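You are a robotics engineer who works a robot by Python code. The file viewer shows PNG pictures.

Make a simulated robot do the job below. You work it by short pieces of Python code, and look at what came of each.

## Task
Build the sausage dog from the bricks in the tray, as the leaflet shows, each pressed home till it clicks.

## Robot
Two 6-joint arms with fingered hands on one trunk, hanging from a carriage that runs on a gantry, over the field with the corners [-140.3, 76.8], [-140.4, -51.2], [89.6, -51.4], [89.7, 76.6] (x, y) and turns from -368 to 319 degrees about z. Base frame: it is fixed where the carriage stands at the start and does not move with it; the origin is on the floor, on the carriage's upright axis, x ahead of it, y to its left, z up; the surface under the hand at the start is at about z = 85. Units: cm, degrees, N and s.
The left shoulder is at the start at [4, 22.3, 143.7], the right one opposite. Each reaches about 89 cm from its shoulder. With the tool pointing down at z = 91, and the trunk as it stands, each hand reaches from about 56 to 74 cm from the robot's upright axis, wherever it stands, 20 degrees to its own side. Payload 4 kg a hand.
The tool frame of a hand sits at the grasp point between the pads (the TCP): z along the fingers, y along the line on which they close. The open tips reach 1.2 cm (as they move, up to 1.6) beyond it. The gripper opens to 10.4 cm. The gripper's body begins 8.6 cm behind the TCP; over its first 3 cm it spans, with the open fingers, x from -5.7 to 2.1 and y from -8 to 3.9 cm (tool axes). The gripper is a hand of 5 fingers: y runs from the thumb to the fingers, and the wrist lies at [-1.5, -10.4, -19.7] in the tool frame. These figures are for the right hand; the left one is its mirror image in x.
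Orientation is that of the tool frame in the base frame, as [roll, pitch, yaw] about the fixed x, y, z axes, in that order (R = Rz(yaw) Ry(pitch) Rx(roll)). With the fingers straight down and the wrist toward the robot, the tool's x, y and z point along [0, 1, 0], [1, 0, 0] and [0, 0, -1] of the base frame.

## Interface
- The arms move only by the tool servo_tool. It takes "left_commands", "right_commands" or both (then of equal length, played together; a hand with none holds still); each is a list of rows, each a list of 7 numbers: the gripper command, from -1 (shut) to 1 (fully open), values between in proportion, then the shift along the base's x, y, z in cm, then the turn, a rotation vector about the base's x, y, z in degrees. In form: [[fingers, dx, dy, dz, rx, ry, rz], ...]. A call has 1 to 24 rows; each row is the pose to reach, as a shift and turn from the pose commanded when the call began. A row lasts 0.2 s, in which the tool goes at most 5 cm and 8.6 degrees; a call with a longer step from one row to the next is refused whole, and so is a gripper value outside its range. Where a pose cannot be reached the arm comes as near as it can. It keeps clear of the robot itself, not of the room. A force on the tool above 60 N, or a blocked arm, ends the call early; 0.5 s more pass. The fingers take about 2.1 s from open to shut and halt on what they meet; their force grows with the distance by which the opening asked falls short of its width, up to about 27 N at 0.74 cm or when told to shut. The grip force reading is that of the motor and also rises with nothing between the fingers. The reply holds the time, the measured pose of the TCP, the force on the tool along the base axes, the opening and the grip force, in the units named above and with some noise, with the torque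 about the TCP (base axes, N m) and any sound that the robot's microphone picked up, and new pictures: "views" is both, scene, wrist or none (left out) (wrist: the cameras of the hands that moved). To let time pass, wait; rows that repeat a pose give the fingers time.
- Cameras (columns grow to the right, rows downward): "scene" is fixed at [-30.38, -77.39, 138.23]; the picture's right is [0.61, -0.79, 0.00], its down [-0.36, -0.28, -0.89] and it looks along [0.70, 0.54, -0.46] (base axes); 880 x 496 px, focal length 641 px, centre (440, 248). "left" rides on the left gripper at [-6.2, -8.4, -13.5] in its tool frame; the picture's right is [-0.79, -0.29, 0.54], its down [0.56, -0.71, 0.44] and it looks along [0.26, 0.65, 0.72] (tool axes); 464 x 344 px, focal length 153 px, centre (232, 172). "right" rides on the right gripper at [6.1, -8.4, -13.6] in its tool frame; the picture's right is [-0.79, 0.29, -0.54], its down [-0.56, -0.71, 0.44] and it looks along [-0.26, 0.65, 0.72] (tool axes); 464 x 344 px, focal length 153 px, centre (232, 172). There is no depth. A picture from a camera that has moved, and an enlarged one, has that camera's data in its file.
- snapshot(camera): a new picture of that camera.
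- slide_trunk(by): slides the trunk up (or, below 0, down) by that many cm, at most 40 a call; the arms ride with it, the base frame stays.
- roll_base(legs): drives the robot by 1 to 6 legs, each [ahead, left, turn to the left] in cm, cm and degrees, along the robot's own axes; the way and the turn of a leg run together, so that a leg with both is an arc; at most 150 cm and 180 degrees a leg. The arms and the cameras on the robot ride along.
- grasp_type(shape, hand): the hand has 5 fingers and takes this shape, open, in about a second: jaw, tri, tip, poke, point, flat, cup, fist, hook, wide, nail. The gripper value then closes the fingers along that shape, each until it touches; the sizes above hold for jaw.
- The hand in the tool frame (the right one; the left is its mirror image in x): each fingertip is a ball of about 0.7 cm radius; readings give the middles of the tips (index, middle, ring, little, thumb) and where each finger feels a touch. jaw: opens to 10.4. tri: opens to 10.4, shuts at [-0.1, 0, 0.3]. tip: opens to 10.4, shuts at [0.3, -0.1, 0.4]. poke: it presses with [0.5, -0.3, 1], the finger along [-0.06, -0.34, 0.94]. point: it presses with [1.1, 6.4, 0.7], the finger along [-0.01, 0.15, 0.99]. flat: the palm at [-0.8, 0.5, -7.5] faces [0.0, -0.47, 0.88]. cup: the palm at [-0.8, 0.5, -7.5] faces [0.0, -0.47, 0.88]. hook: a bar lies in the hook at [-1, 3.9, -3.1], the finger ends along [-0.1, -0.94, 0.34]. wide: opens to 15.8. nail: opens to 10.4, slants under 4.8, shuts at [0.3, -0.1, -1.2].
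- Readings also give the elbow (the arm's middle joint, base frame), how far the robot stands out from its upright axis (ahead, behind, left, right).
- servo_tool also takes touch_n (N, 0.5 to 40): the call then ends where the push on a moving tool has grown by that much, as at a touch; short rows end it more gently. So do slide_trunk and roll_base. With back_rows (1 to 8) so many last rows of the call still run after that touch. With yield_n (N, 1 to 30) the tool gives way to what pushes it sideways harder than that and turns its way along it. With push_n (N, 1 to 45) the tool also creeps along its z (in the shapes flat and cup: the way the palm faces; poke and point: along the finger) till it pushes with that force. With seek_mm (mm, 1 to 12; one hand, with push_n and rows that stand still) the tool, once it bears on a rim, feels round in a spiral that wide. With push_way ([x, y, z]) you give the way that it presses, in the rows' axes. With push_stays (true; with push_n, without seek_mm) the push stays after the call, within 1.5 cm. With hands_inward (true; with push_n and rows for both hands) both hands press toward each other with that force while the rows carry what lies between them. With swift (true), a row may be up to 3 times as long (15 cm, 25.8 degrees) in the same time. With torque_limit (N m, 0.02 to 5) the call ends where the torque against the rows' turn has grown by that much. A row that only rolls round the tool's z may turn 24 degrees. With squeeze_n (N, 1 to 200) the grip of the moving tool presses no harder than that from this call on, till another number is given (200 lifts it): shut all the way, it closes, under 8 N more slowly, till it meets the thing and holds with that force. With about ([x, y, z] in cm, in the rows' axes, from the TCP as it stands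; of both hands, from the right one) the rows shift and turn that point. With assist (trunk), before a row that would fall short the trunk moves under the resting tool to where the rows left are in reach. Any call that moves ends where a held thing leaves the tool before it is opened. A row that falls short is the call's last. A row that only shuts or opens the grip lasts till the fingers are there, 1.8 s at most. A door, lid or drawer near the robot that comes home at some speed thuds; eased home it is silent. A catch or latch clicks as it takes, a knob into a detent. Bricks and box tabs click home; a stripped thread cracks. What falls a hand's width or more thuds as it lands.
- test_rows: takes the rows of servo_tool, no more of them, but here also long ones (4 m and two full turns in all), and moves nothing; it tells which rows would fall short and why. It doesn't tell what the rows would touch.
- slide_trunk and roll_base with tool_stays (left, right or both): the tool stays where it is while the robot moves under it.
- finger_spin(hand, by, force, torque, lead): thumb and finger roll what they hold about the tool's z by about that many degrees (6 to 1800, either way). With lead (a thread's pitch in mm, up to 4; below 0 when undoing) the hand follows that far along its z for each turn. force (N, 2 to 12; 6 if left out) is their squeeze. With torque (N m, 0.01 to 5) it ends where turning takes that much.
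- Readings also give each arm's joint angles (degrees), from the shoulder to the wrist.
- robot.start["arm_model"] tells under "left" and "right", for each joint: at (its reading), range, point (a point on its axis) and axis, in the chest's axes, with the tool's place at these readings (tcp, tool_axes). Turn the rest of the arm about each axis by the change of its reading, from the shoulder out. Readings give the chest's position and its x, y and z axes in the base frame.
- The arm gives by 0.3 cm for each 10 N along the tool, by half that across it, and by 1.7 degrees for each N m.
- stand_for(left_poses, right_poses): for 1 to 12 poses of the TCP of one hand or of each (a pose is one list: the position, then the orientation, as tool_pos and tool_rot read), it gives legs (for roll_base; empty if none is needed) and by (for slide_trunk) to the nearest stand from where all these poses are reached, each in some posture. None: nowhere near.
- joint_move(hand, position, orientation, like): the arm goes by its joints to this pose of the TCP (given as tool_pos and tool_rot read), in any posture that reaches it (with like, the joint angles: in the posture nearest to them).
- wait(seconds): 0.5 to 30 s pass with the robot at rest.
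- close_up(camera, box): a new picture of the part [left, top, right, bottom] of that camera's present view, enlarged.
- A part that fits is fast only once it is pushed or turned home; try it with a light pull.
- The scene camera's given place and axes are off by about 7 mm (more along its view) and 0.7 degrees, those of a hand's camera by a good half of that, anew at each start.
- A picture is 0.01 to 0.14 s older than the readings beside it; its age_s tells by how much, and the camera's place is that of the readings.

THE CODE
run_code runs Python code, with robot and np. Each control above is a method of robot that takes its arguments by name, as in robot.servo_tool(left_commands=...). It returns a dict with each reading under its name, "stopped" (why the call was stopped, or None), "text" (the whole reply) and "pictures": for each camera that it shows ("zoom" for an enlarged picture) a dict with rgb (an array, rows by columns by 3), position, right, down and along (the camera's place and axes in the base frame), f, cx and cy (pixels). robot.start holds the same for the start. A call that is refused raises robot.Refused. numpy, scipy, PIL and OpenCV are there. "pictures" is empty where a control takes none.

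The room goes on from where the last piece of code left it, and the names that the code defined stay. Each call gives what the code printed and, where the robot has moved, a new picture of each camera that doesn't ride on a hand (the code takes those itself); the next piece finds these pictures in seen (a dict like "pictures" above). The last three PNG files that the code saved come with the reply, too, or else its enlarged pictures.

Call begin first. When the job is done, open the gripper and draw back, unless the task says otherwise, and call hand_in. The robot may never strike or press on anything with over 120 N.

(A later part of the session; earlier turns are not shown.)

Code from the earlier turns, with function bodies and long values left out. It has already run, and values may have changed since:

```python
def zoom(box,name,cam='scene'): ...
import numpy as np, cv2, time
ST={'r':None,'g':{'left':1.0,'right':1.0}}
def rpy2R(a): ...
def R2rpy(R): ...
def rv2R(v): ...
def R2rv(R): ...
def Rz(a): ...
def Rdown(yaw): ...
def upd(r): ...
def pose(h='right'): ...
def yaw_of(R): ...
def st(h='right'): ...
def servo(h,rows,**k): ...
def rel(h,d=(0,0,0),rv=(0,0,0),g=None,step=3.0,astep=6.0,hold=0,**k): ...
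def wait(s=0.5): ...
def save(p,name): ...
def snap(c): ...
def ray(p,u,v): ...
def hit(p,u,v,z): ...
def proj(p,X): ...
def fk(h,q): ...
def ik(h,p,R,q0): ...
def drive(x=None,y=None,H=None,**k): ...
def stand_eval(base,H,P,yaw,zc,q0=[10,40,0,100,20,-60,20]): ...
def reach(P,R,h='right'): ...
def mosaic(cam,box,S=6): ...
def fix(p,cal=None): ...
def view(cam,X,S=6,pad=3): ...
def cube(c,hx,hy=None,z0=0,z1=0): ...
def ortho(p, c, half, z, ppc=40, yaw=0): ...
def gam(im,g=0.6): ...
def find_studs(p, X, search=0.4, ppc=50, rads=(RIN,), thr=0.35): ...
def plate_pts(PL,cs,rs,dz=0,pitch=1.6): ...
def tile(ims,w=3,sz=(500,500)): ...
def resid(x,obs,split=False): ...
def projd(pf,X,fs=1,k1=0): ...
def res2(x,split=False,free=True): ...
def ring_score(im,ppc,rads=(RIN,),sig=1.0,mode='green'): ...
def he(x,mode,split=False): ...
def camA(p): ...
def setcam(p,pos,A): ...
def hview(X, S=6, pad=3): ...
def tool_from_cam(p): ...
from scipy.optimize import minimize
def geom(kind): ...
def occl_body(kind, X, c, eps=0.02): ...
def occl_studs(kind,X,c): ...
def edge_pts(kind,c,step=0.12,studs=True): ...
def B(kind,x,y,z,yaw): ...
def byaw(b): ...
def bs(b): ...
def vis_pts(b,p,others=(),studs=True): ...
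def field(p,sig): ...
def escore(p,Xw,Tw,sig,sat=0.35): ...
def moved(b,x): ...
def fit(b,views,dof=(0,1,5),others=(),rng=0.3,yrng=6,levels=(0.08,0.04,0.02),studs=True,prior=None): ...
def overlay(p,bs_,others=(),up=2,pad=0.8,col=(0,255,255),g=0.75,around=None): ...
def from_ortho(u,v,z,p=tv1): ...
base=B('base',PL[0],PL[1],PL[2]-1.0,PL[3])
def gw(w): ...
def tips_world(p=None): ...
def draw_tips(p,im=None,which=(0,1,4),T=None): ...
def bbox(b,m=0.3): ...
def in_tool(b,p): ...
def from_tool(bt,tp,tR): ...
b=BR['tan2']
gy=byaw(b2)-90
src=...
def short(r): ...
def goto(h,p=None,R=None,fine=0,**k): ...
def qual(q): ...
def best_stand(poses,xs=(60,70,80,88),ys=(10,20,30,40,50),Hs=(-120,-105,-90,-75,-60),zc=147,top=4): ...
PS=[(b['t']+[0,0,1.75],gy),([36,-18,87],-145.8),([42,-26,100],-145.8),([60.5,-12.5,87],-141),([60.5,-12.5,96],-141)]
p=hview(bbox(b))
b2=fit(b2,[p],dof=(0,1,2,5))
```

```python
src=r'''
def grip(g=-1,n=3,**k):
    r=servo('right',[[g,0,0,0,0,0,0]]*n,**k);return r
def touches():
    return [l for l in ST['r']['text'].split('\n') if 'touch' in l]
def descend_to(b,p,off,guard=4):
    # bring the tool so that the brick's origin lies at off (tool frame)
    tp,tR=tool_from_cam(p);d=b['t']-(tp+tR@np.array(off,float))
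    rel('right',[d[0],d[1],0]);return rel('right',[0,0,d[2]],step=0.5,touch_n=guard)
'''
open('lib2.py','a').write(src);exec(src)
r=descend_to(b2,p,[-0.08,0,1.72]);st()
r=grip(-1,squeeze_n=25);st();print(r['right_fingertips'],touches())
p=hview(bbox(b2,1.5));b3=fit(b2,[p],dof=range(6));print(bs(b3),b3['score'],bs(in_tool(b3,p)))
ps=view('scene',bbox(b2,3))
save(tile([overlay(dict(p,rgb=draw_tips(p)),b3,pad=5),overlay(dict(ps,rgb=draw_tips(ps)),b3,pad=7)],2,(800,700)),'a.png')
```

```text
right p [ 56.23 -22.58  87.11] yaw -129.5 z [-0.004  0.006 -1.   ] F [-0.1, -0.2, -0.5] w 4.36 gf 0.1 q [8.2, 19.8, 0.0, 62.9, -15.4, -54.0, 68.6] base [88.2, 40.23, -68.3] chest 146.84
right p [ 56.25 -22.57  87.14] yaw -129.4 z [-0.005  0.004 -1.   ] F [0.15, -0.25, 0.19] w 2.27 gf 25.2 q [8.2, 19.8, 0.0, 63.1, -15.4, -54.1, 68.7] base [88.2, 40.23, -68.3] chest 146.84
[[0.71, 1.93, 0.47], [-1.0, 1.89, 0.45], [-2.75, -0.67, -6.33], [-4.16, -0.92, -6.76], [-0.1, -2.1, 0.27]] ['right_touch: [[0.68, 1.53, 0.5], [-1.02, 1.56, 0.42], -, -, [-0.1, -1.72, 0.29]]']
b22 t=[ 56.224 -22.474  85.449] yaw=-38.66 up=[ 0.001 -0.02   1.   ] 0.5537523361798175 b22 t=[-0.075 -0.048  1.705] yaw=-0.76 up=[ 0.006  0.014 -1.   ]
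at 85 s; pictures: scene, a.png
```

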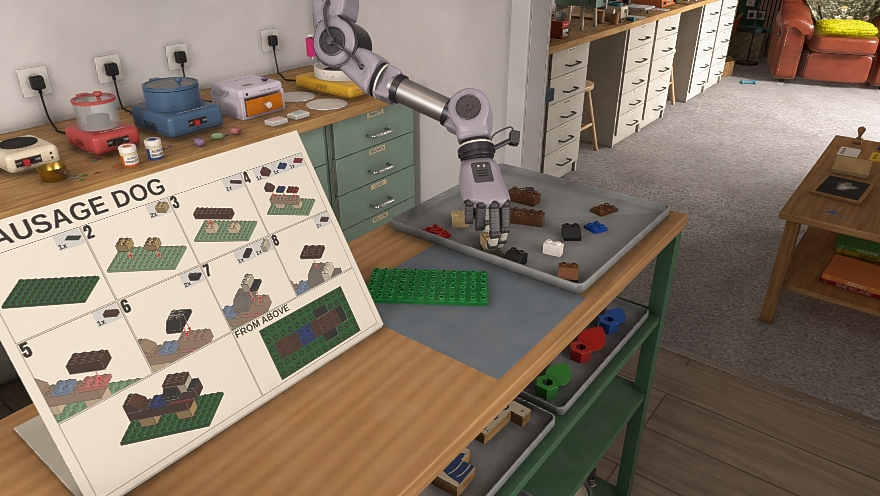

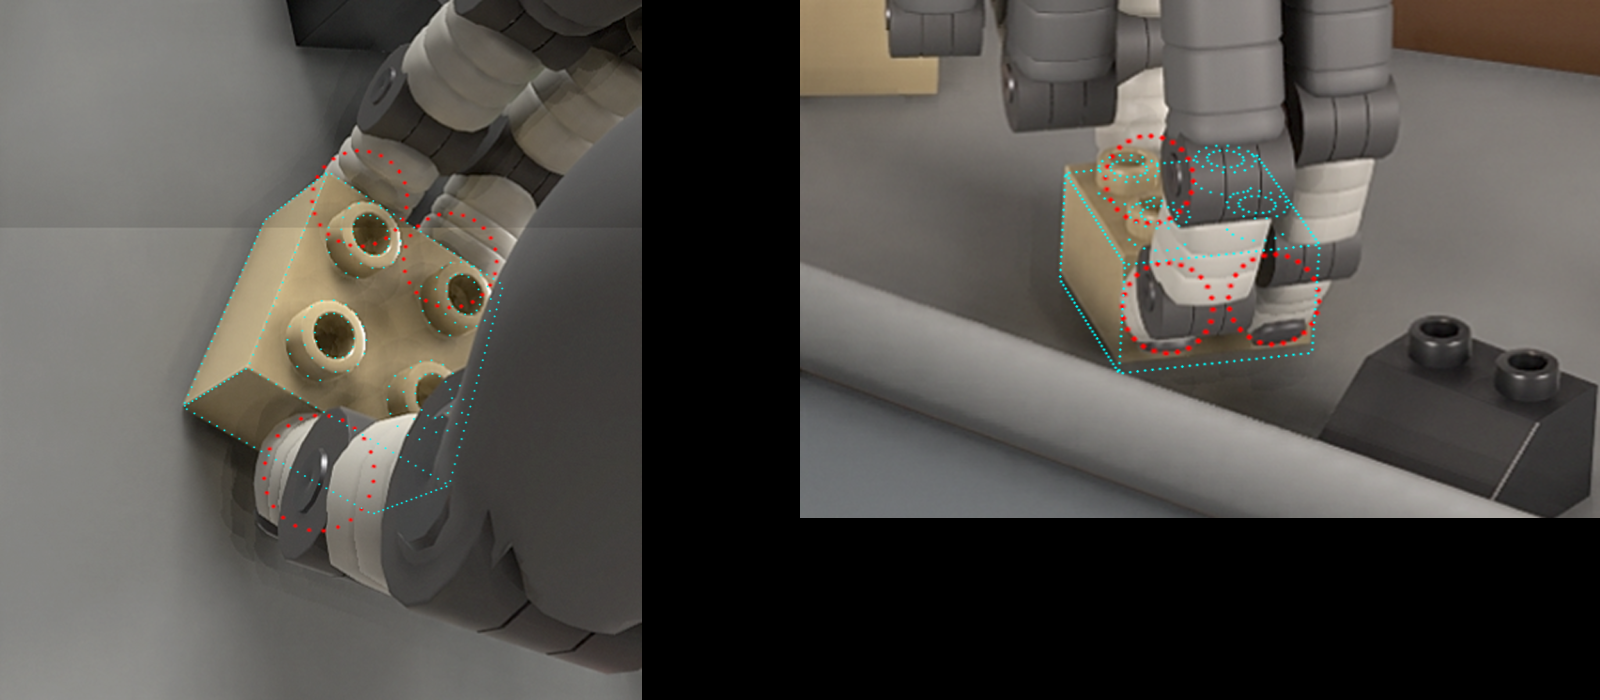

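```python
src=r'''
MODEL={'leg1':('b22',2.5,2.5,0.64,0),'leg2':('b22',7.5,2.5,0.64,0),'body':('b28',4.5,2.5,2.56,0),'tail':('sl',1.5,2.5,4.48,0),'blue':('p22',4.5,2.5,4.48,0),'red':('p23',8,2.5,4.48,0),
 'head':('b24',8.5,2.5,5.12,0),'earA':('sl',7.5,1.5,7.04,-90),'earB':('sl',7.5,3.5,7.04,90),'white':('b12',9,2.5,7.04,0),'nose':('t12',10,2.5,7.04,0),'cap':('p23',8,2.5,8.96,0)}
def target(name,base):
    k,c,r_,z,yw=MODEL[name];return dict(kind=k,t=base['t']+base['R']@[(c-5.5)*1.6,(r_-2.5)*1.6,z],R=base['R']@Rz(yw))
def sym_to(b,R):
    n={'b22':4,'p22':4,'sl':1}.get(b['kind'],2)
    Rs=[b['R']@Rz(360/n*i) for i in range(n)];return dict(b,R=min(Rs,key=lambda x:np.linalg.norm(R2rv(x@R.T))))
def fit_group(ref,parts,views,dof=(0,1,5),others=(),levels=(0.06,0.03,0.02),rng=0.2,centre=None):
    # parts ride rigidly with ref
    dof=list(dof);sc=np.array([1,1,1,57/6,57/6,57/6]);allp=list(parts)
    c0=ref['t'] if centre is None else np.array(centre,float)
    def mv(b,x):
        dR=rv2R(x[3:]);return dict(kind=b['kind'],t=c0+x[:3]+dR@(b['t']-c0),R=dR@b['R'])
    for li,lv in enumerate(levels):
        P=[]
        for p in views:
            Xs=[];Ts=[]
            for b in allp:
                X,T,_=vis_pts(b,p,allp+list(others));Xs.append(X@b['R'].T+b['t']);Ts.append(T@b['R'].T)
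            P.append((np.vstack(Xs),np.vstack(Ts),max(0.8,lv*p['f']/((c0-p['position'])@p['along']))))
        n=sum(len(x[0]) for x in P)
        def f(y):
            x=np.zeros(6);x[dof]=y*sc[dof];dR=rv2R(x[3:])
            return -sum(escore(p,(X-c0)@dR.T+c0+x[:3],T@dR.T,s).sum() for p,(X,T,s) in zip(views,P))/n
        y=np.zeros(len(dof))
        if li==0 and rng>0:
            c=[np.array([dx,dy,0,0,0,0])[dof] for dx in np.arange(-rng,rng+.01,.1) for dy in np.arange(-rng,rng+.01,.1)];y=min(c,key=f)
        s=minimize(f,y,method='Nelder-Mead',options=dict(initial_simplex=np.vstack([y,y+np.eye(len(y))*lv]),xatol=0.001,fatol=1e-5,maxfev=600))
        x=np.zeros(6);x[dof]=s.x*sc[dof];ref=mv(ref,x);allp=[mv(b,x) for b in allp]
    ref['score']=-s.fun;return ref
def finger_mask(p):
    # rough capsules of the fingers, thumb and palm, in the picture
    tp,tR=tool_from_cam(p) if p['cam']=='right' else pose();T=np.array(ST['r']['right_fingertips']);m=np.zeros(p['rgb'].shape[:2],np.uint8)
    caps=[]
    for i in (0,1):
        if T[i,2]>-3: caps+=[(T[i]+[0,.45,0],T[i]+[0,1.7,-1.2],0.72),(T[i]+[0,1.7,-1.2],[T[i,0],4.6,-3.5],0.8),([T[i,0],4.6,-3.5],[T[i,0],3.5,-8],0.9)]
    caps+=[(T[4]+[0,-.35,0],T[4]+[0,-1.5,-1.5],0.85),(T[4]+[0,-1.5,-1.5],[0,-4.3,-4],0.95),([0,-4.0,-5],[0,-3.2,-9],1.5),([0,-3.0,-7],[-1,-2,-9],1.9)]
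    for a,b,rad in caps:
        for t in np.linspace(0,1,10):
            X=tp+tR@(np.array(a)*(1-t)+np.array(b)*t);dz=(X-p['position'])@p['along'];u,v=proj(p,X);cv2.circle(m,(int(u),int(v)),int(rad*p['f']/dz),1,-1)
    return m>0
def relpose(b,tg):
    return tg['R'].T@(b['t']-tg['t']),R2rv(tg['R'].T@b['R'])
DONE=[]
def measure(name,held,base,scene=True,hdof=range(6),show='a.png',span=5):
    tg=target(name,base);hb=from_tool(held,*pose())
    reg=np.vstack([bbox(hb,1),bbox(tg,2.5),bbox(dict(tg,t=np.r_[tg['t'][:2],base['t'][2]]),span)])
    p=hview(reg);p['mask']=finger_mask(p);hb=from_tool(held,*tool_from_cam(p));hb=sym_to(hb,tg['R'])
    parts=[base]+[target(n,base) for n in DONE]
    b2=fit_group(base,parts,[p],dof=(0,1,5),others=[hb],centre=tg['t'],rng=0.3,levels=(0.06,0.03))
    b2=fit_group(b2,[b2]+[target(n,b2) for n in DONE],[p],dof=range(6),others=[hb],centre=tg['t'],rng=0,levels=(0.03,0.018))
    h2=fit(hb,[p],dof=hdof,rng=0.1,yrng=0,levels=(0.05,0.03,0.018));tg2=target(name,b2)
    d,rv=relpose(h2,tg2);print('hand cam: base',bs(b2),'%.2f'%b2['score'],'\n   held in tool',bs(in_tool(h2,p)),'%.2f'%h2['score'],'\n   OFFSET',d,'ROT',rv)
    ims=[overlay(p,[h2,b2]+[target(n,b2) for n in DONE],up=2,around=np.vstack([bbox(h2,1),bbox(tg2,1.5)]))]
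    out=dict(p=p,base=b2,h=h2,tg=tg2,d=d,rv=rv,held=in_tool(h2,p))
    if scene:
        ps=view('scene',reg);ps['mask']=finger_mask(ps)
        b3=fit_group(b2,[b2]+[target(n,b2) for n in DONE],[ps],dof=(0,1,5),others=[h2],centre=tg['t'],rng=0.2,levels=(0.06,0.03))
        # shift the scene camera so that both cameras agree on the base
        dR=b2['R']@b3['R'].T;ps=setcam(ps,b2['t']+dR@(ps['position']-b3['t']),dR@camA(ps))
        h3=fit(h2,[p,ps],dof=range(6),rng=0,levels=(0.04,0.02));d3,rv3=relpose(h3,tg2);print('   both cams OFFSET',d3,'ROT',rv3,'%.2f'%h3['score'])
        ims.append(overlay(ps,[h3,b2]+[target(n,b2) for n in DONE],up=3,around=np.vstack([bbox(h2,1),bbox(tg2,1.5)])));out.update(ps=ps,h3=h3,d3=d3,rv3=rv3)
    if show: save(tile(ims,len(ims),(850,800)),show)
    return out
def tool_for(held,tg,up=0):
    hb=sym_to(from_tool(held,*pose()),tg['R']);tp,tR=pose();Rl=tR.T@hb['R'];R=tg['R']@Rl.T
    return tg['t']+[0,0,up]-R@held['t'],R
'''
open('lib2.py','a').write(src);exec(src)
held=in_tool(b3,p)
r=rel('right',[0,0,6],step=1.5);st()
tg=target('leg1',base);P,R=tool_for(held,tg,1.5);R=Rdown(yaw_of(R));print(P,yaw_of(R),reach(P,R))
r=goto('right',P+[0,0,5],R);r=goto('right',P,R,fine=1);r=wait();st()
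t0=time.time();m=measure('leg1',held,base);print(time.time()-t0)
```

```text
right p [ 56.33 -22.71  93.26] yaw -129.4 z [-0.005  0.004 -1.   ] F [0.9, -0.3, 0.6] w 2.26 gf 25.1 q [5.4, 22.9, 0.0, 77.6, -10.6, -65.6, 65.5] base [88.2, 40.23, -68.3] chest 146.84
[ 36.118 -18.017  88.896] -146.55571223027255 (array([ -1.,  38.,   0.,  59.,   2., -51.,  80.]), 0.0, 57, array([ 50.,  18., 120.]), array([ 44., -11., 109.]))
right p [ 36.   -18.02  88.85] yaw -146.4 z [-0.002 -0.003 -1.   ] F [-0.38, 0.17, -0.33] w 2.26 gf 24.4 q [-1.4, 38.5, 0.0, 59.2, 2.3, -51.1, 80.4] base [88.2, 40.23, -68.3] chest 146.84
hand cam: base base t=[ 38.718 -21.952  85.108] yaw=-55.77 up=[-0.001 -0.001  1.   ] 0.73 
   held in tool b22 t=[-0.045 -0.081  1.663] yaw=0.03 up=[ 0.012  0.012 -1.   ] 0.68 
   OFFSET [0.013 0.099 1.469] ROT [ 0.442  0.634 -0.74 ]
   both cams OFFSET [0.056 0.179 1.595] ROT [ 0.629  0.805 -0.942] 0.70
12.437525272369385
at 91 s; pictures: scene, a.png
```

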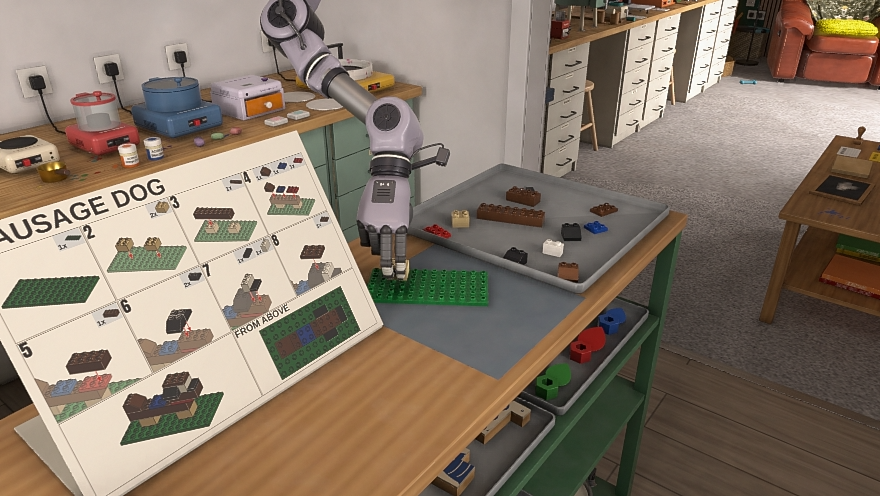

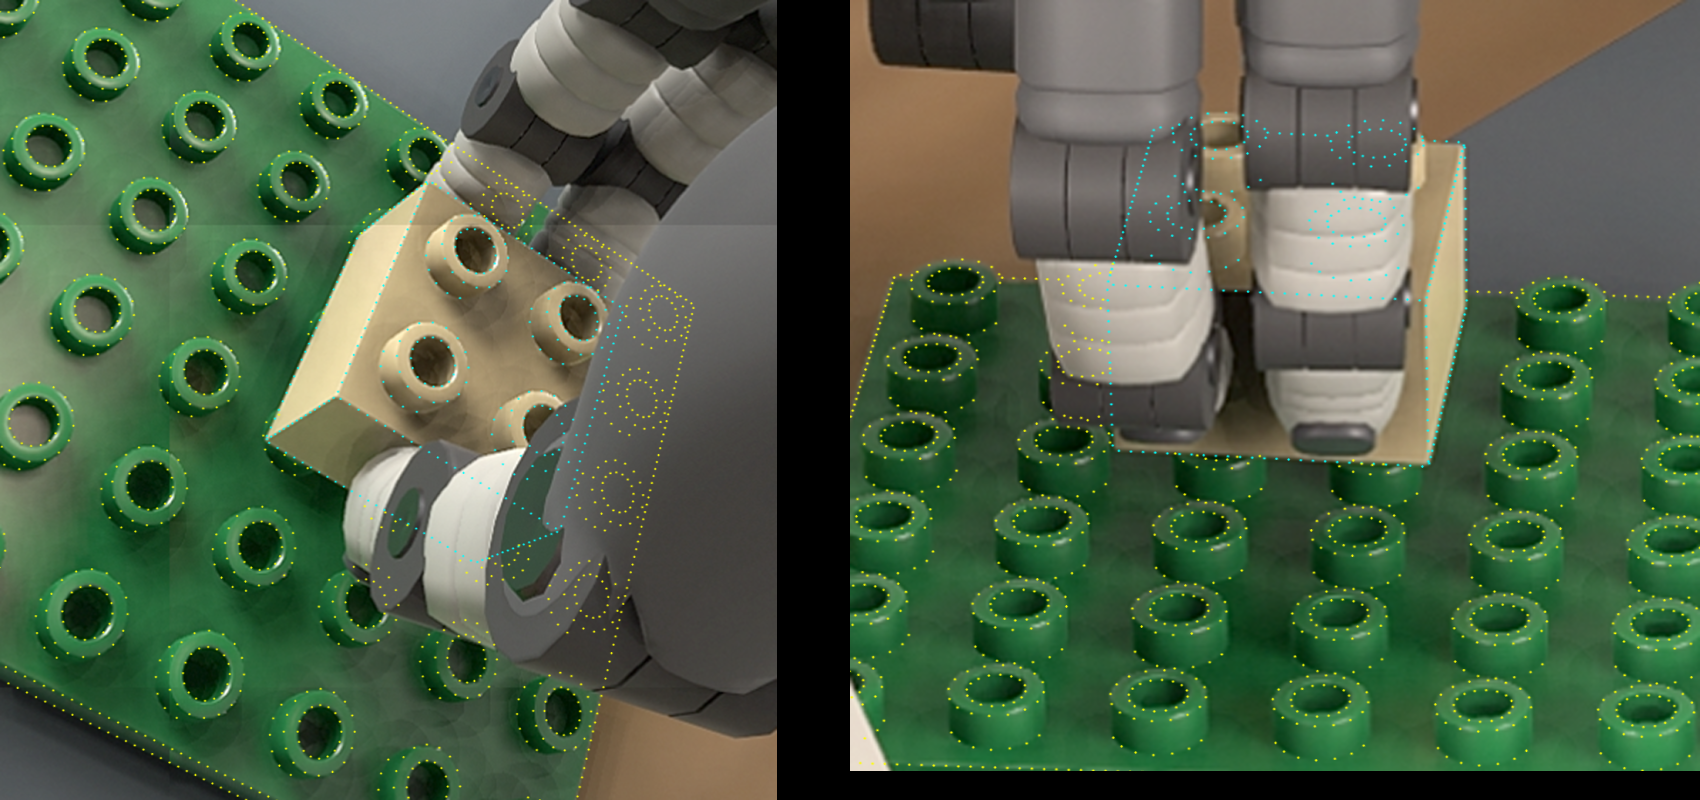

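```python
src=r'''
def correct(m,up,key='3',rot=True):
    d=m['d'+key];rv=m['rv'+key];A=m['tg']['R'];A=Rz(byaw(m['tg']))
    sh=-A@(d-[0,0,up]);rw=-A@rv if rot else np.zeros(3)
    h=m['h'+key];ab=h['t']-tool_from_cam(m['p'])[0]
    sh=sh-(rv2R(rw)@ab-ab)
    return rel('right',sh,rw,step=0.5,touch_n=3,hold=1)
'''
open('lib2.py','a').write(src);exec(src)
r=correct(m,0.65);r=wait();st()
m=measure('leg1',m['held'],m['base'])
```

```text
right p [ 35.96 -18.06  87.99] yaw -145.8 z [-0.003 -0.015 -1.   ] F [-0.33, -0.22, 0.46] w 2.22 gf 25.0 q [-1.0, 37.8, 0.0, 57.0, 1.0, -48.2, 80.5] base [88.2, 40.23, -68.3] chest 146.84
hand cam: base base t=[ 38.832 -22.011  85.106] yaw=-55.79 up=[-0.002 -0.001  1.   ] 0.74 
   held in tool b22 t=[ 0.042 -0.054  1.674] yaw=2.91 up=[ 0.017  0.015 -1.   ] 0.66 
   OFFSET [ 0.008 -0.043  0.614] ROT [ 0.103  0.388 -2.836]
   both cams OFFSET [0.054 0.038 0.75 ] ROT [ 0.042  0.454 -3.075] 0.70
at 93 s; pictures: scene, a.png
```

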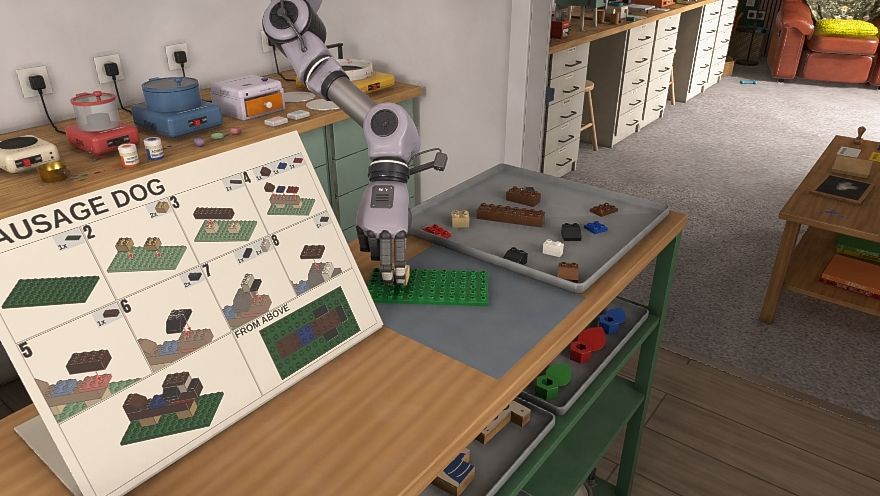

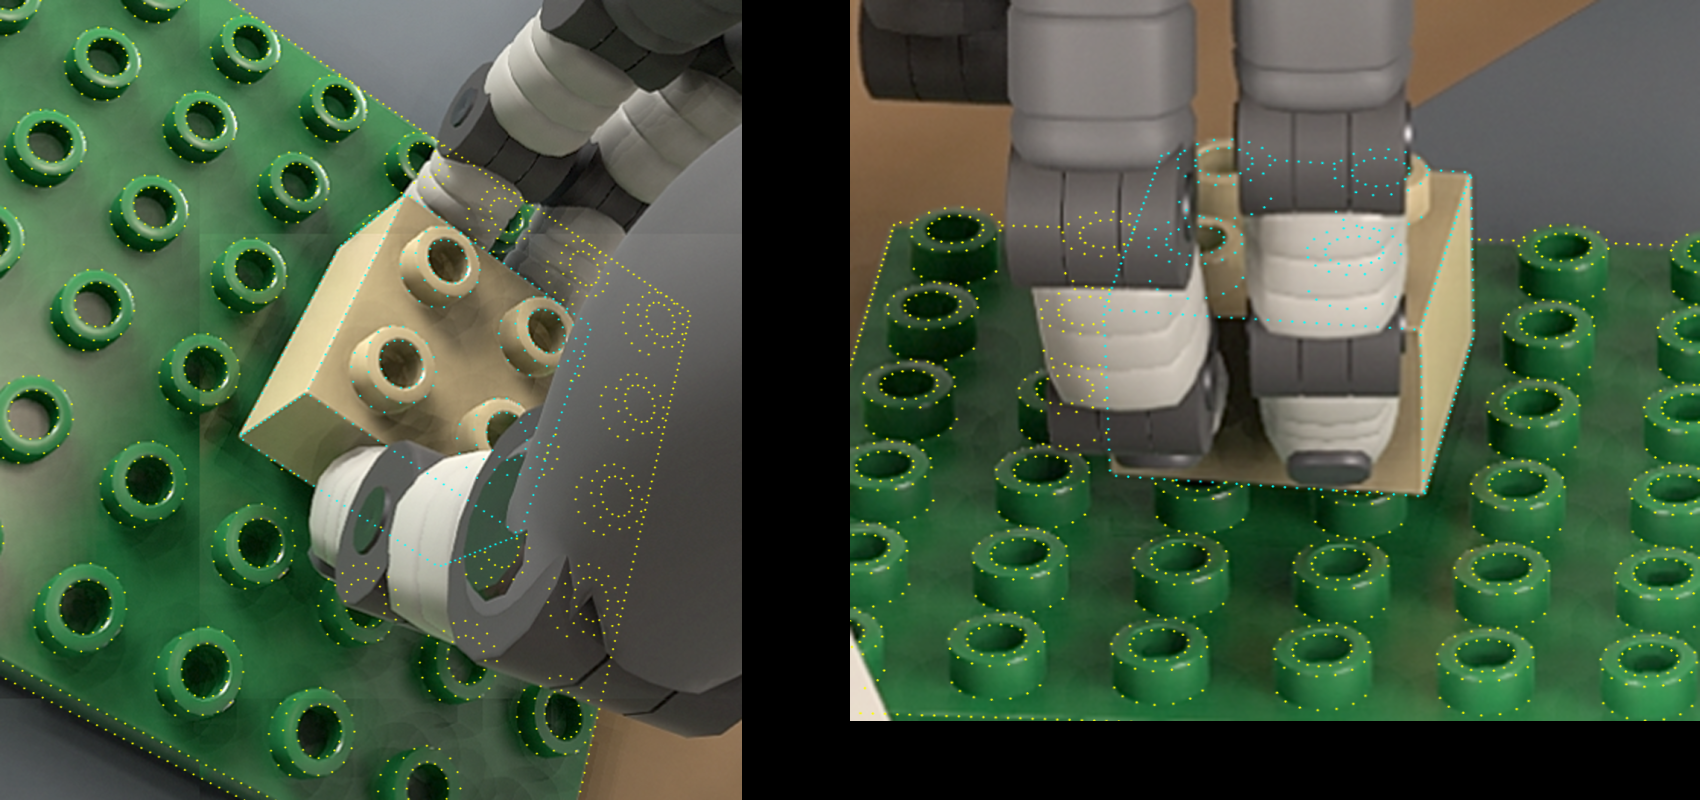

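```python
print(ST['r']['right_fingertips'],touches())
r=correct(m,0.6);r=wait();st();print(ST['r']['right_fingertips'],touches())
m=measure('leg1',m['held'],m['base'])
```

```text
[[0.71, 1.93, 0.47], [-1.0, 1.89, 0.45], [-2.64, -0.37, -6.5], [-4.32, -0.71, -7.12], [0.21, -2.15, 0.29]] ['right_touch: [[0.69, 1.47, 0.4], [-0.98, 1.4, 0.46], -, -, [0.22, -1.62, 0.29]]']
right p [ 36.02 -18.03  87.99] yaw -142.8 z [ 0.003 -0.022 -1.   ] F [0.16, -0.29, -0.04] w 2.19 gf 25.0 q [-2.3, 38.4, 0.0, 57.7, 2.3, -45.7, 78.4] base [88.2, 40.23, -68.3] chest 146.84
[[0.71, 1.93, 0.47], [-1.0, 1.89, 0.45], [-2.64, -0.37, -6.5], [-4.32, -0.71, -7.12], [-0.04, -2.14, 0.19]] ['right_touch: [[0.75, 1.46, 0.4], [-0.99, 1.54, 0.34], -, -, [0.05, -1.71, 0.29]]']
hand cam: base base t=[ 38.799 -21.936  85.141] yaw=-55.64 up=[-0.002 -0.001  1.   ] 0.74 
   held in tool b22 t=[-0.023 -0.07   1.654] yaw=0.28 up=[ 0.002  0.02  -1.   ] 0.68 
   OFFSET [-0.058 -0.014  0.597] ROT [ 0.484 -0.908  2.65 ]
   both cams OFFSET [-0.028  0.049  0.701] ROT [ 0.506 -0.814  2.415] 0.71
at 94 s; pictures: scene, a.png
```

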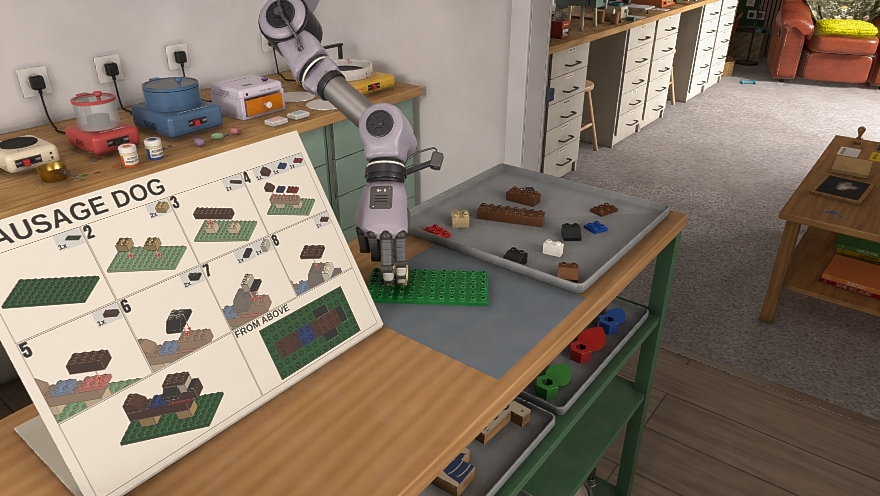

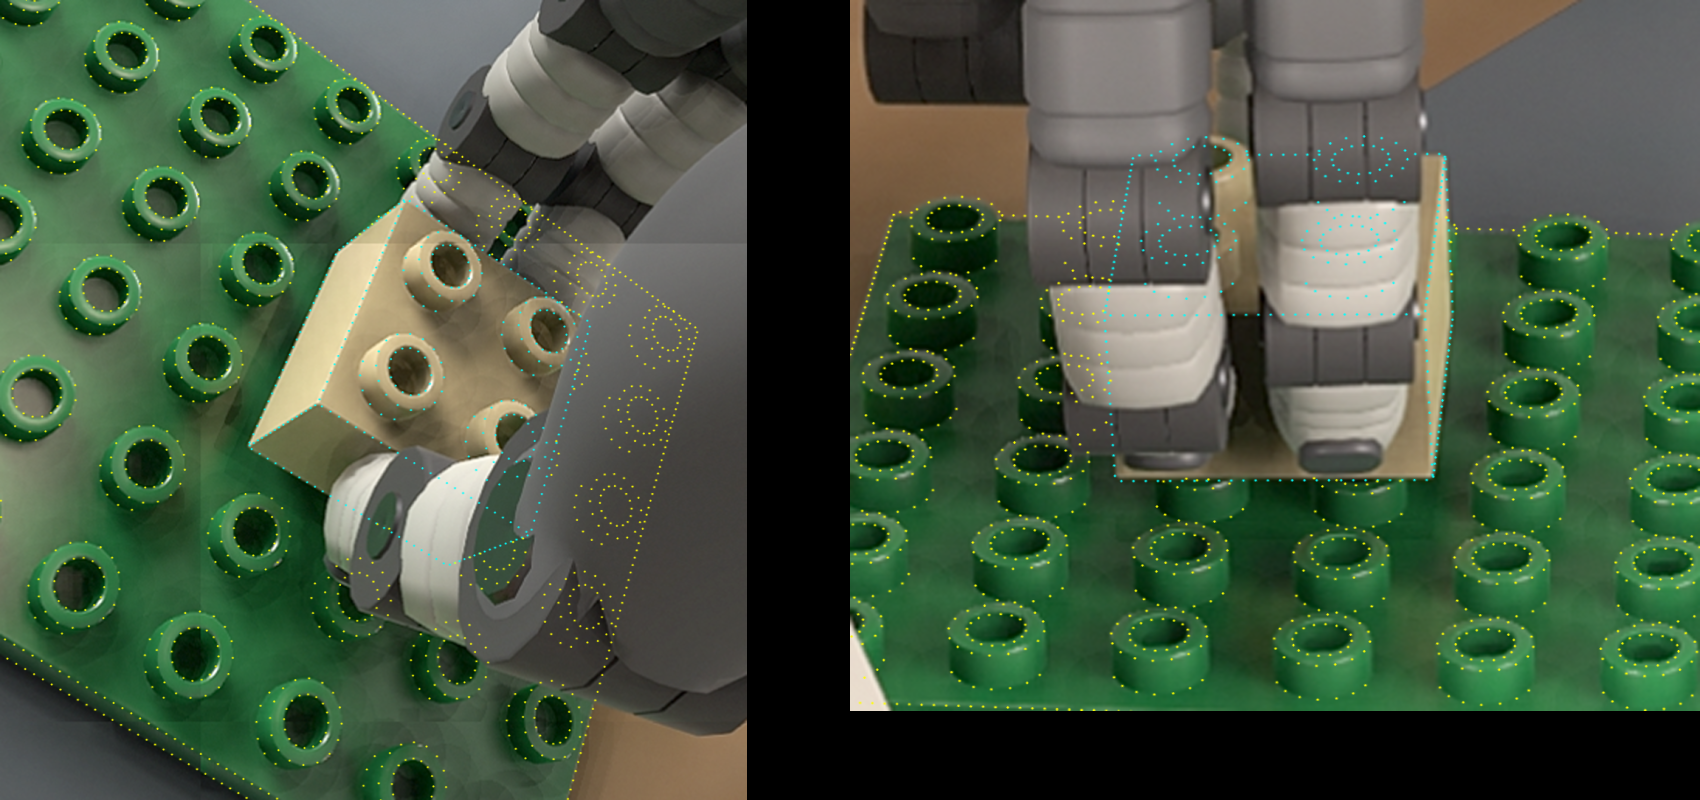

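```python
def watch(n=5,dt=0.5):
    for i in range(n):
        r=wait(dt);p=hview(bbox(from_tool(m['held'],*pose())));p['mask']=finger_mask(p)
        h=fit(from_tool(m['held'],*tool_from_cam(p)),[p],dof=(0,1,3,4,5),rng=0,levels=(0.05,0.025))
        print(bs(in_tool(h,p)),r['right_gripper_width'],r['right_grip_force'],r['right_fingertips'][4])
watch(5)
r=grip(-1,squeeze_n=14);print('14');watch(5)
```

```text
b22 t=[-0.027 -0.075  1.654] yaw=0.43 up=[ 0.003  0.024 -1.   ] 2.19 25.0 [-0.04, -2.14, 0.19]
b22 t=[-0.028 -0.076  1.654] yaw=0.41 up=[ 0.003  0.024 -1.   ] 2.19 24.4 [-0.04, -2.14, 0.19]
b22 t=[-0.026 -0.076  1.654] yaw=0.41 up=[ 0.003  0.024 -1.   ] 2.19 25.1 [-0.04, -2.14, 0.19]
b22 t=[-0.026 -0.075  1.654] yaw=0.42 up=[ 0.003  0.024 -1.   ] 2.19 25.5 [-0.04, -2.14, 0.19]
b22 t=[-0.027 -0.076  1.654] yaw=0.40 up=[ 0.003  0.025 -1.   ] 2.19 24.4 [-0.04, -2.14, 0.19]
14
b22 t=[ 0.028 -0.132  1.653] yaw=0.63 up=[-0.027  0.01  -1.   ] 2.51 13.6 [0.0, -2.2, 0.38]
b22 t=[ 0.026 -0.131  1.653] yaw=0.65 up=[-0.022  0.001 -1.   ] 2.44 13.8 [0.0, -2.2, 0.38]
b22 t=[ 0.028 -0.132  1.654] yaw=0.78 up=[-0.022  0.004 -1.   ] 2.48 13.7 [0.0, -2.2, 0.38]
b22 t=[ 0.026 -0.124  1.654] yaw=0.74 up=[-0.022  0.009 -1.   ] 2.49 14.5 [0.0, -2.2, 0.38]
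b22 t=[ 0.026 -0.124  1.654] yaw=0.75 up=[-0.021  0.009 -1.   ] 2.49 13.5 [0.0, -2.2, 0.38]
at 100 s; pictures: scene, 286_zoom.png, 289_zoom.png, 292_zoom.png
```

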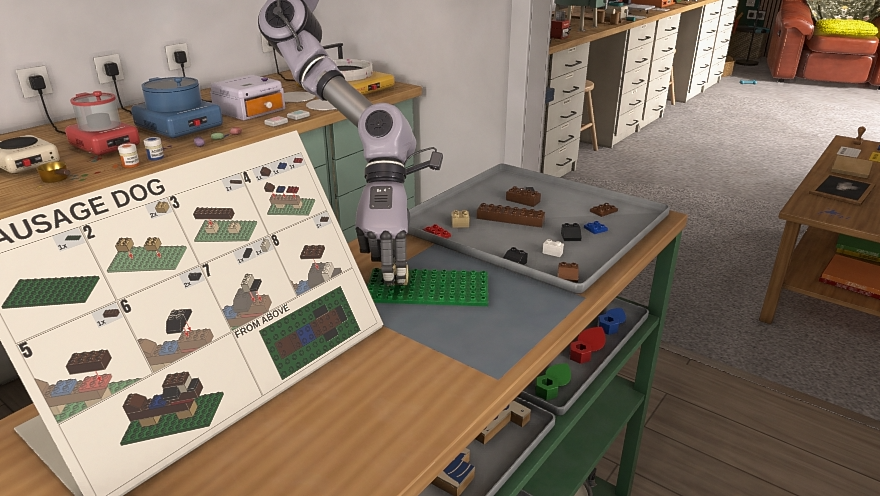

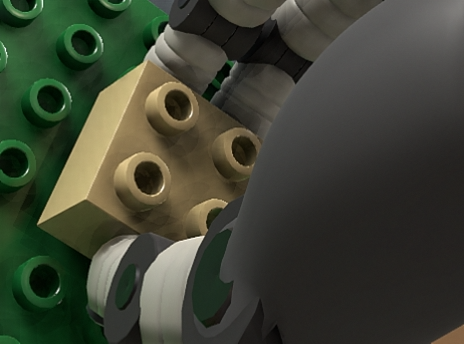

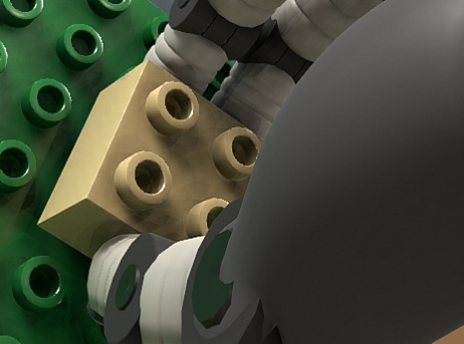

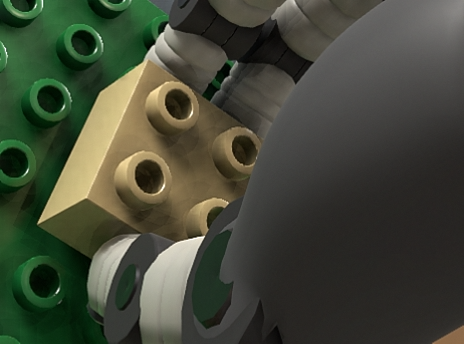

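```python
r=grip(-1,squeeze_n=20);r=wait()
m=measure('leg1',m['held'],m['base'],show=None)
r=correct(m,0.6);r=wait();st()
m=measure('leg1',m['held'],m['base'])
```

```text
hand cam: base base t=[ 38.822 -21.947  85.058] yaw=-55.83 up=[-0.001 -0.002  1.   ] 0.74 
   held in tool b22 t=[ 0.013 -0.091  1.677] yaw=0.70 up=[-0.019  0.012 -1.   ] 0.68 
   OFFSET [-0.035  0.013  0.564] ROT [ 0.064 -2.117  2.687]
   both cams OFFSET [-0.007  0.096  0.683] ROT [ 0.307 -1.901  2.495] 0.72
right p [ 35.86 -18.1   87.9 ] yaw -145.1 z [-0.021  0.    -1.   ] F [-0.15, 0.16, -0.06] w 2.38 gf 19.7 q [0.2, 37.2, 0.0, 55.6, -0.2, -48.4, 79.2] base [88.2, 40.23, -68.3] chest 146.84
hand cam: base base t=[ 38.811 -21.96   85.076] yaw=-55.78 up=[-0.001 -0.001  1.   ] 0.73 
   held in tool b22 t=[ 0.004 -0.075  1.696] yaw=0.55 up=[-0.018  0.01  -1.   ] 0.67 
   OFFSET [ 0.009 -0.117  0.455] ROT [-0.457 -0.262  0.115]
   both cams OFFSET [ 0.054 -0.023  0.597] ROT [-0.275 -0.1   -0.228] 0.67
at 102 s; pictures: scene, a.png
```

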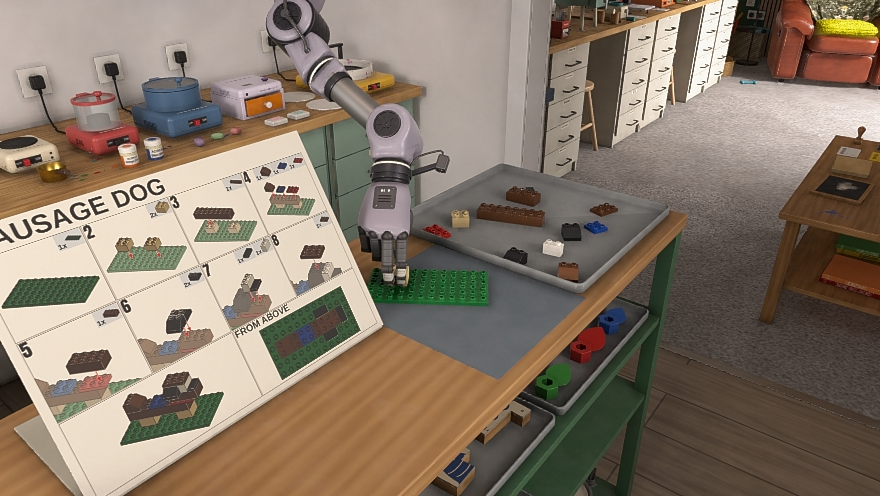

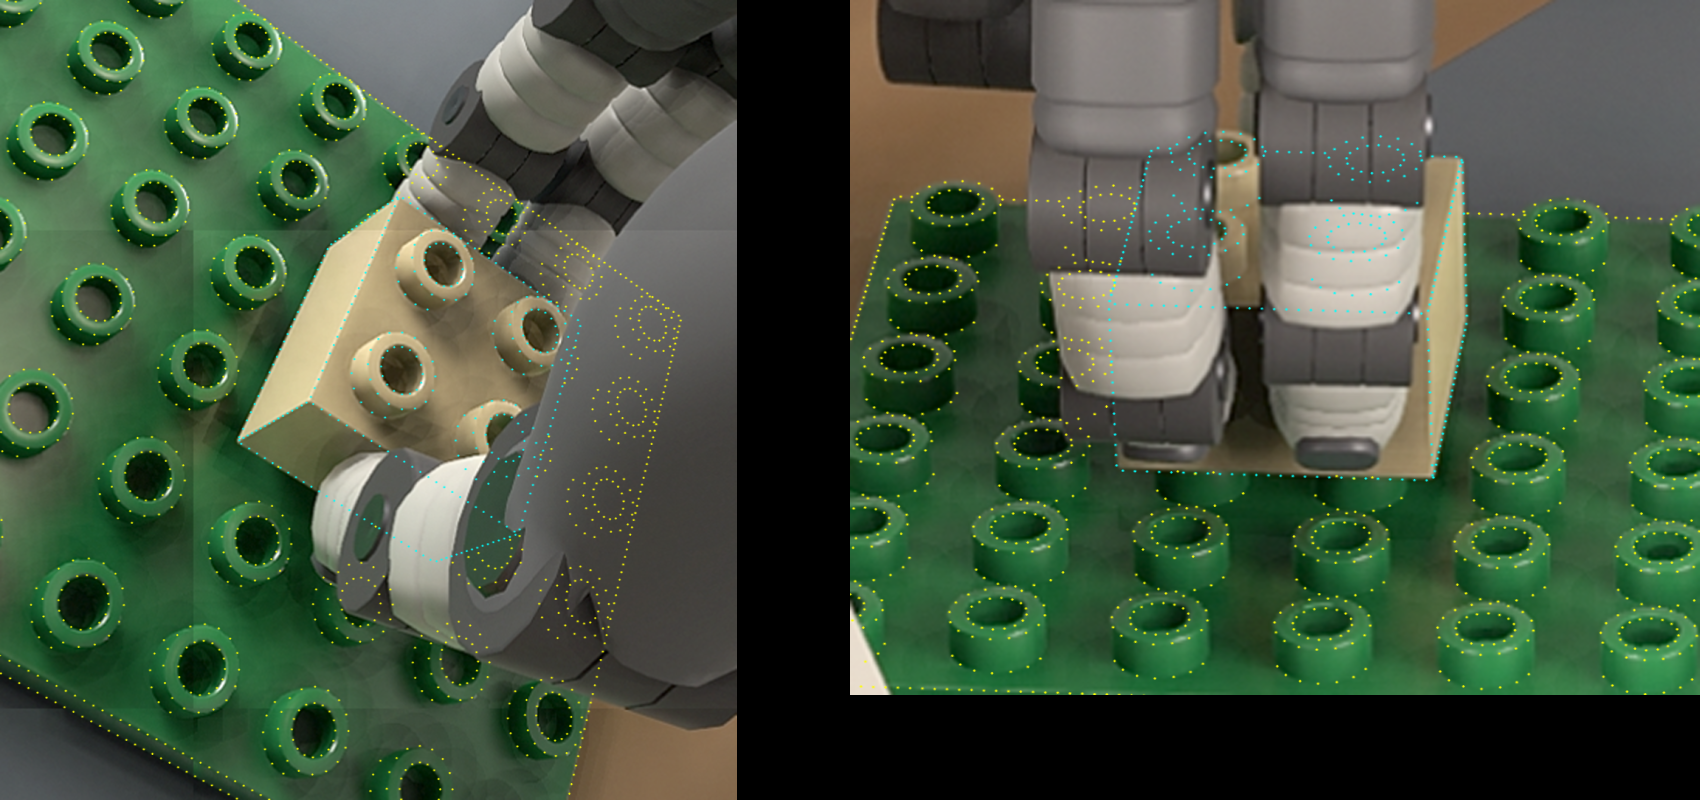

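```python
sh=Rz(byaw(base))@[-0.04,0.04,0]
r=rel('right',sh+[0,0,-0.15],hold=2)
for i in range(9):
    r=rel('right',[0,0,-0.1],hold=3);print(r['right_tool_pos'],r.get('right_mean force'),r['right_gripper_width'])
    if r['right_mean force'][2]>12 or 'click' in r['text']:break
m=measure('leg1',m['held'],m['base'])
```

```text
[35.8, -18.1, 87.5] [-0.09, 0.19, 0.03] 2.37
[35.87, -18.22, 87.59] [0.14, 0.75, 2.14] 2.38
[35.85, -18.25, 87.54] [1.06, 1.28, 4.99] 2.42
[35.78, -18.26, 87.53] [1.06, 1.43, 6.43] 2.43
[35.76, -18.29, 87.5] [1.26, 2.25, 8.07] 2.45
[35.83, -18.13, 87.46] [1.04, 3.02, 8.78] 2.45
[35.83, -18.15, 87.43] [1.39, 2.84, 9.05] 2.46
[35.68, -18.17, 87.2] [1.11, 2.92, 8.49] 2.46
[35.7, -18.16, 87.19] [-0.33, 1.86, 8.61] 2.52
hand cam: base base t=[ 38.631 -22.004  85.075] yaw=-55.63 up=[-0.001 -0.002  1.   ] 0.73 
   held in tool b22 t=[-0.078 -0.15   1.589] yaw=0.37 up=[ 0.018  0.015 -1.   ] 0.69 
   OFFSET [-0.068 -0.088 -0.049] ROT [-0.309  1.886  0.09 ]
   both cams OFFSET [-0.019  0.004  0.092] ROT [-0.091  1.95  -0.093] 0.65
at 111 s; pictures: scene, a.png
```

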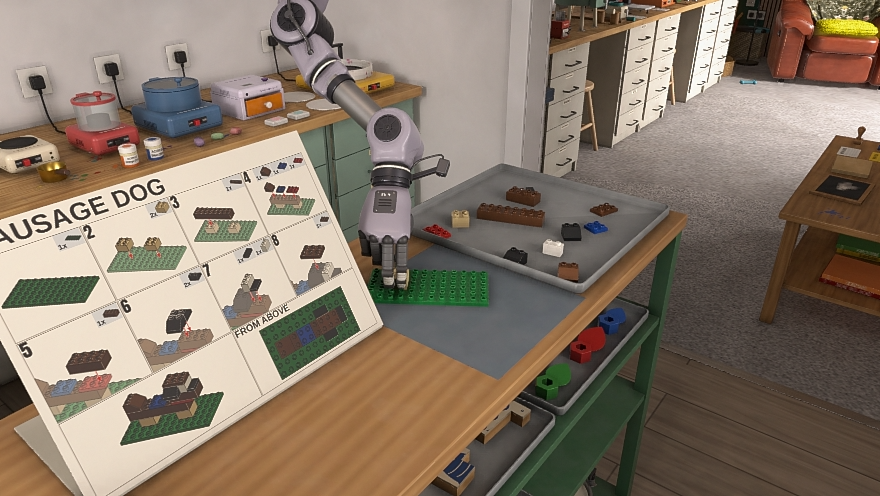

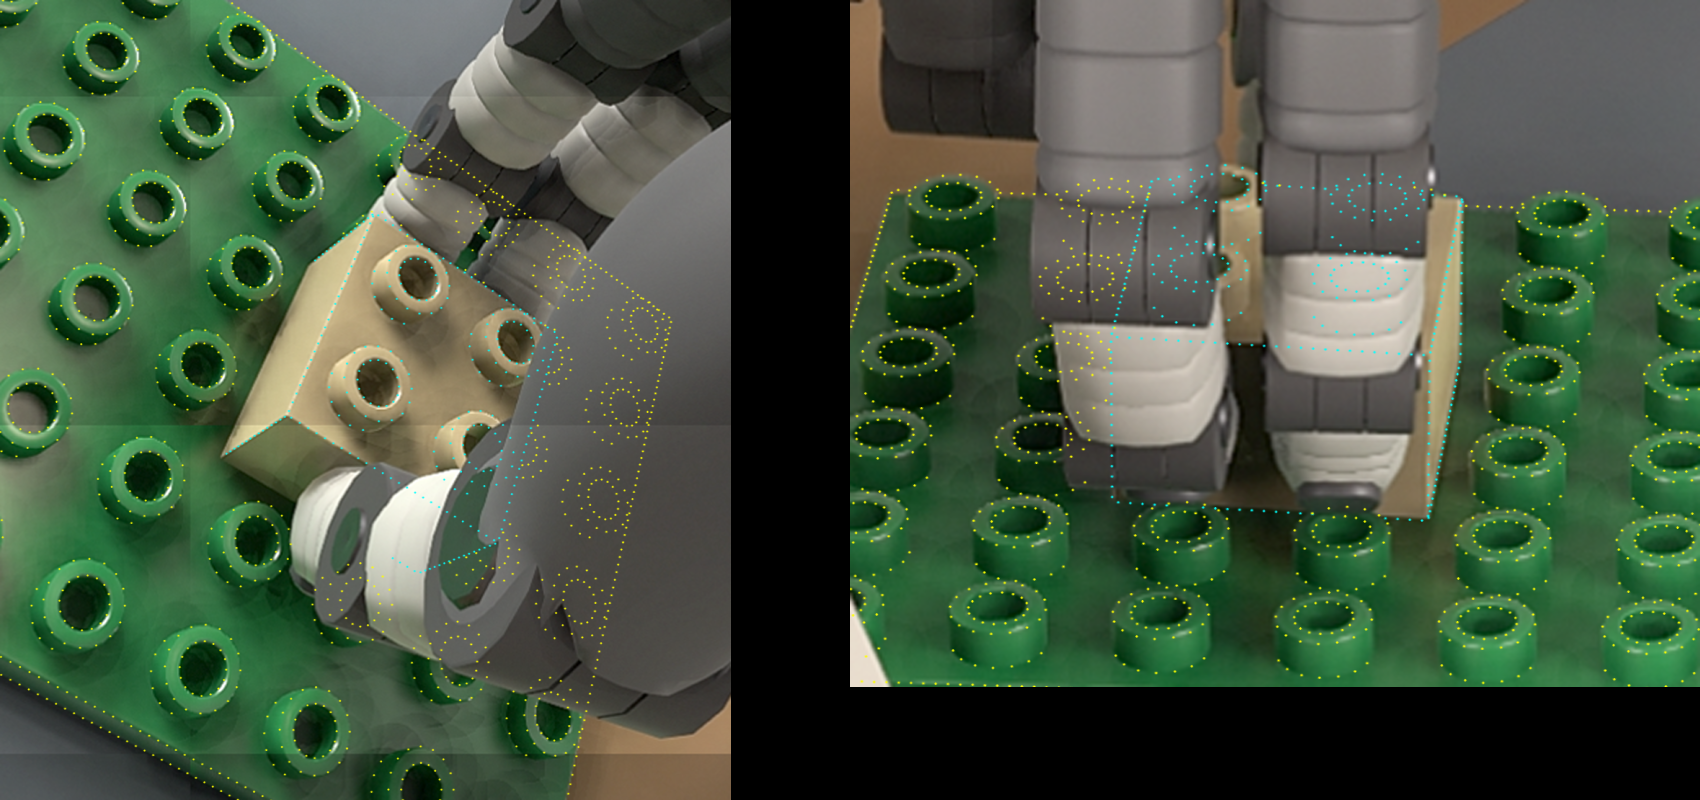

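```python
for i in range(7):
    r=rel('right',[0,0,-0.1],hold=3);print(r['right_tool_pos'],r.get('right_mean force'),r['right_gripper_width'])
    if r['right_mean force'][2]>20 or 'click' in r['text']:break
print(r['text'][-900:])
m=measure('leg1',m['held'],m['base'])
```

```text
[35.75, -18.3, 87.15] [0.74, 3.54, 12.57] 2.52
[35.74, -18.29, 87.14] [1.74, 3.39, 14.16] 2.53
[35.71, -18.34, 87.14] [1.41, 5.67, 16.82] 2.49
[35.72, -18.34, 87.14] [0.78, 3.6, 15.86] 2.5
[35.71, -18.34, 87.14] [2.17, 3.3, 17.75] 2.5
[35.8, -18.31, 87.23] [2.17, 5.65, 21.08] 2.5
left_elbow: [132.61, 21.48, 134.2]
right_tool_pos: [35.8, -18.31, 87.23]
right_tool_rot: [179.0, 0.7, -55.3]
right_ft_force: [2.8, 5.0, 20.5]
right_mean force: [2.17, 5.65, 21.08]
right_ft_torque: [0.15, -0.15, -0.11]
right_gripper_width: 2.5
right_grip_force: 20.1
right_shape: tri
right_fingertips: [[0.69, 1.67, 0.43], [-0.99, 1.82, 0.39], [-2.64, -0.37, -6.5], [-4.32, -0.71, -7.12], [-0.06, -2.27, 0.34]]
right_touch: [[0.79, 1.57, 0.57], [-1.0, 1.31, 0.33], -, -, [-0.14, -1.97, 0.52]]
right_joint angles: [1.9, 36.4, 0.0, 52.5, -1.0, -46.5, 78.8]
right_elbow: [51.52, 16.77, 119.3]
right joints allow a turn about the tool's z of: [40.0, -40.0]
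trunk travel left (down, up): [-72.1, 7.9]
robot x, y, heading: [88.2, 40.23, -68.3]
stands out: [61.8, 9.4, 45.6, 76.5]
chest position: [88.32, 40.13, 146.84]
chest axes: [[0.3715, -0.9284, 0.0002], [0.9284, 0.3715, -0.001], [0.0009, 0.0006, 1.0]]
hand cam: base base t=[ 38.74  -22.057  85.106] yaw=-55.65 up=[-0.    -0.002  1.   ] 0.74 
   held in tool b22 t=[-0.08  -0.238  1.563] yaw=0.12 up=[-0.001  0.02  -1.   ] 0.70 
   OFFSET [-0.054 -0.075 -0.103] ROT [0.134 0.63  0.264]
   both cams OFFSET [-0.03  -0.057 -0.083] ROT [0.289 0.306 0.369] 0.65
at 117 s; pictures: scene, a.png
```

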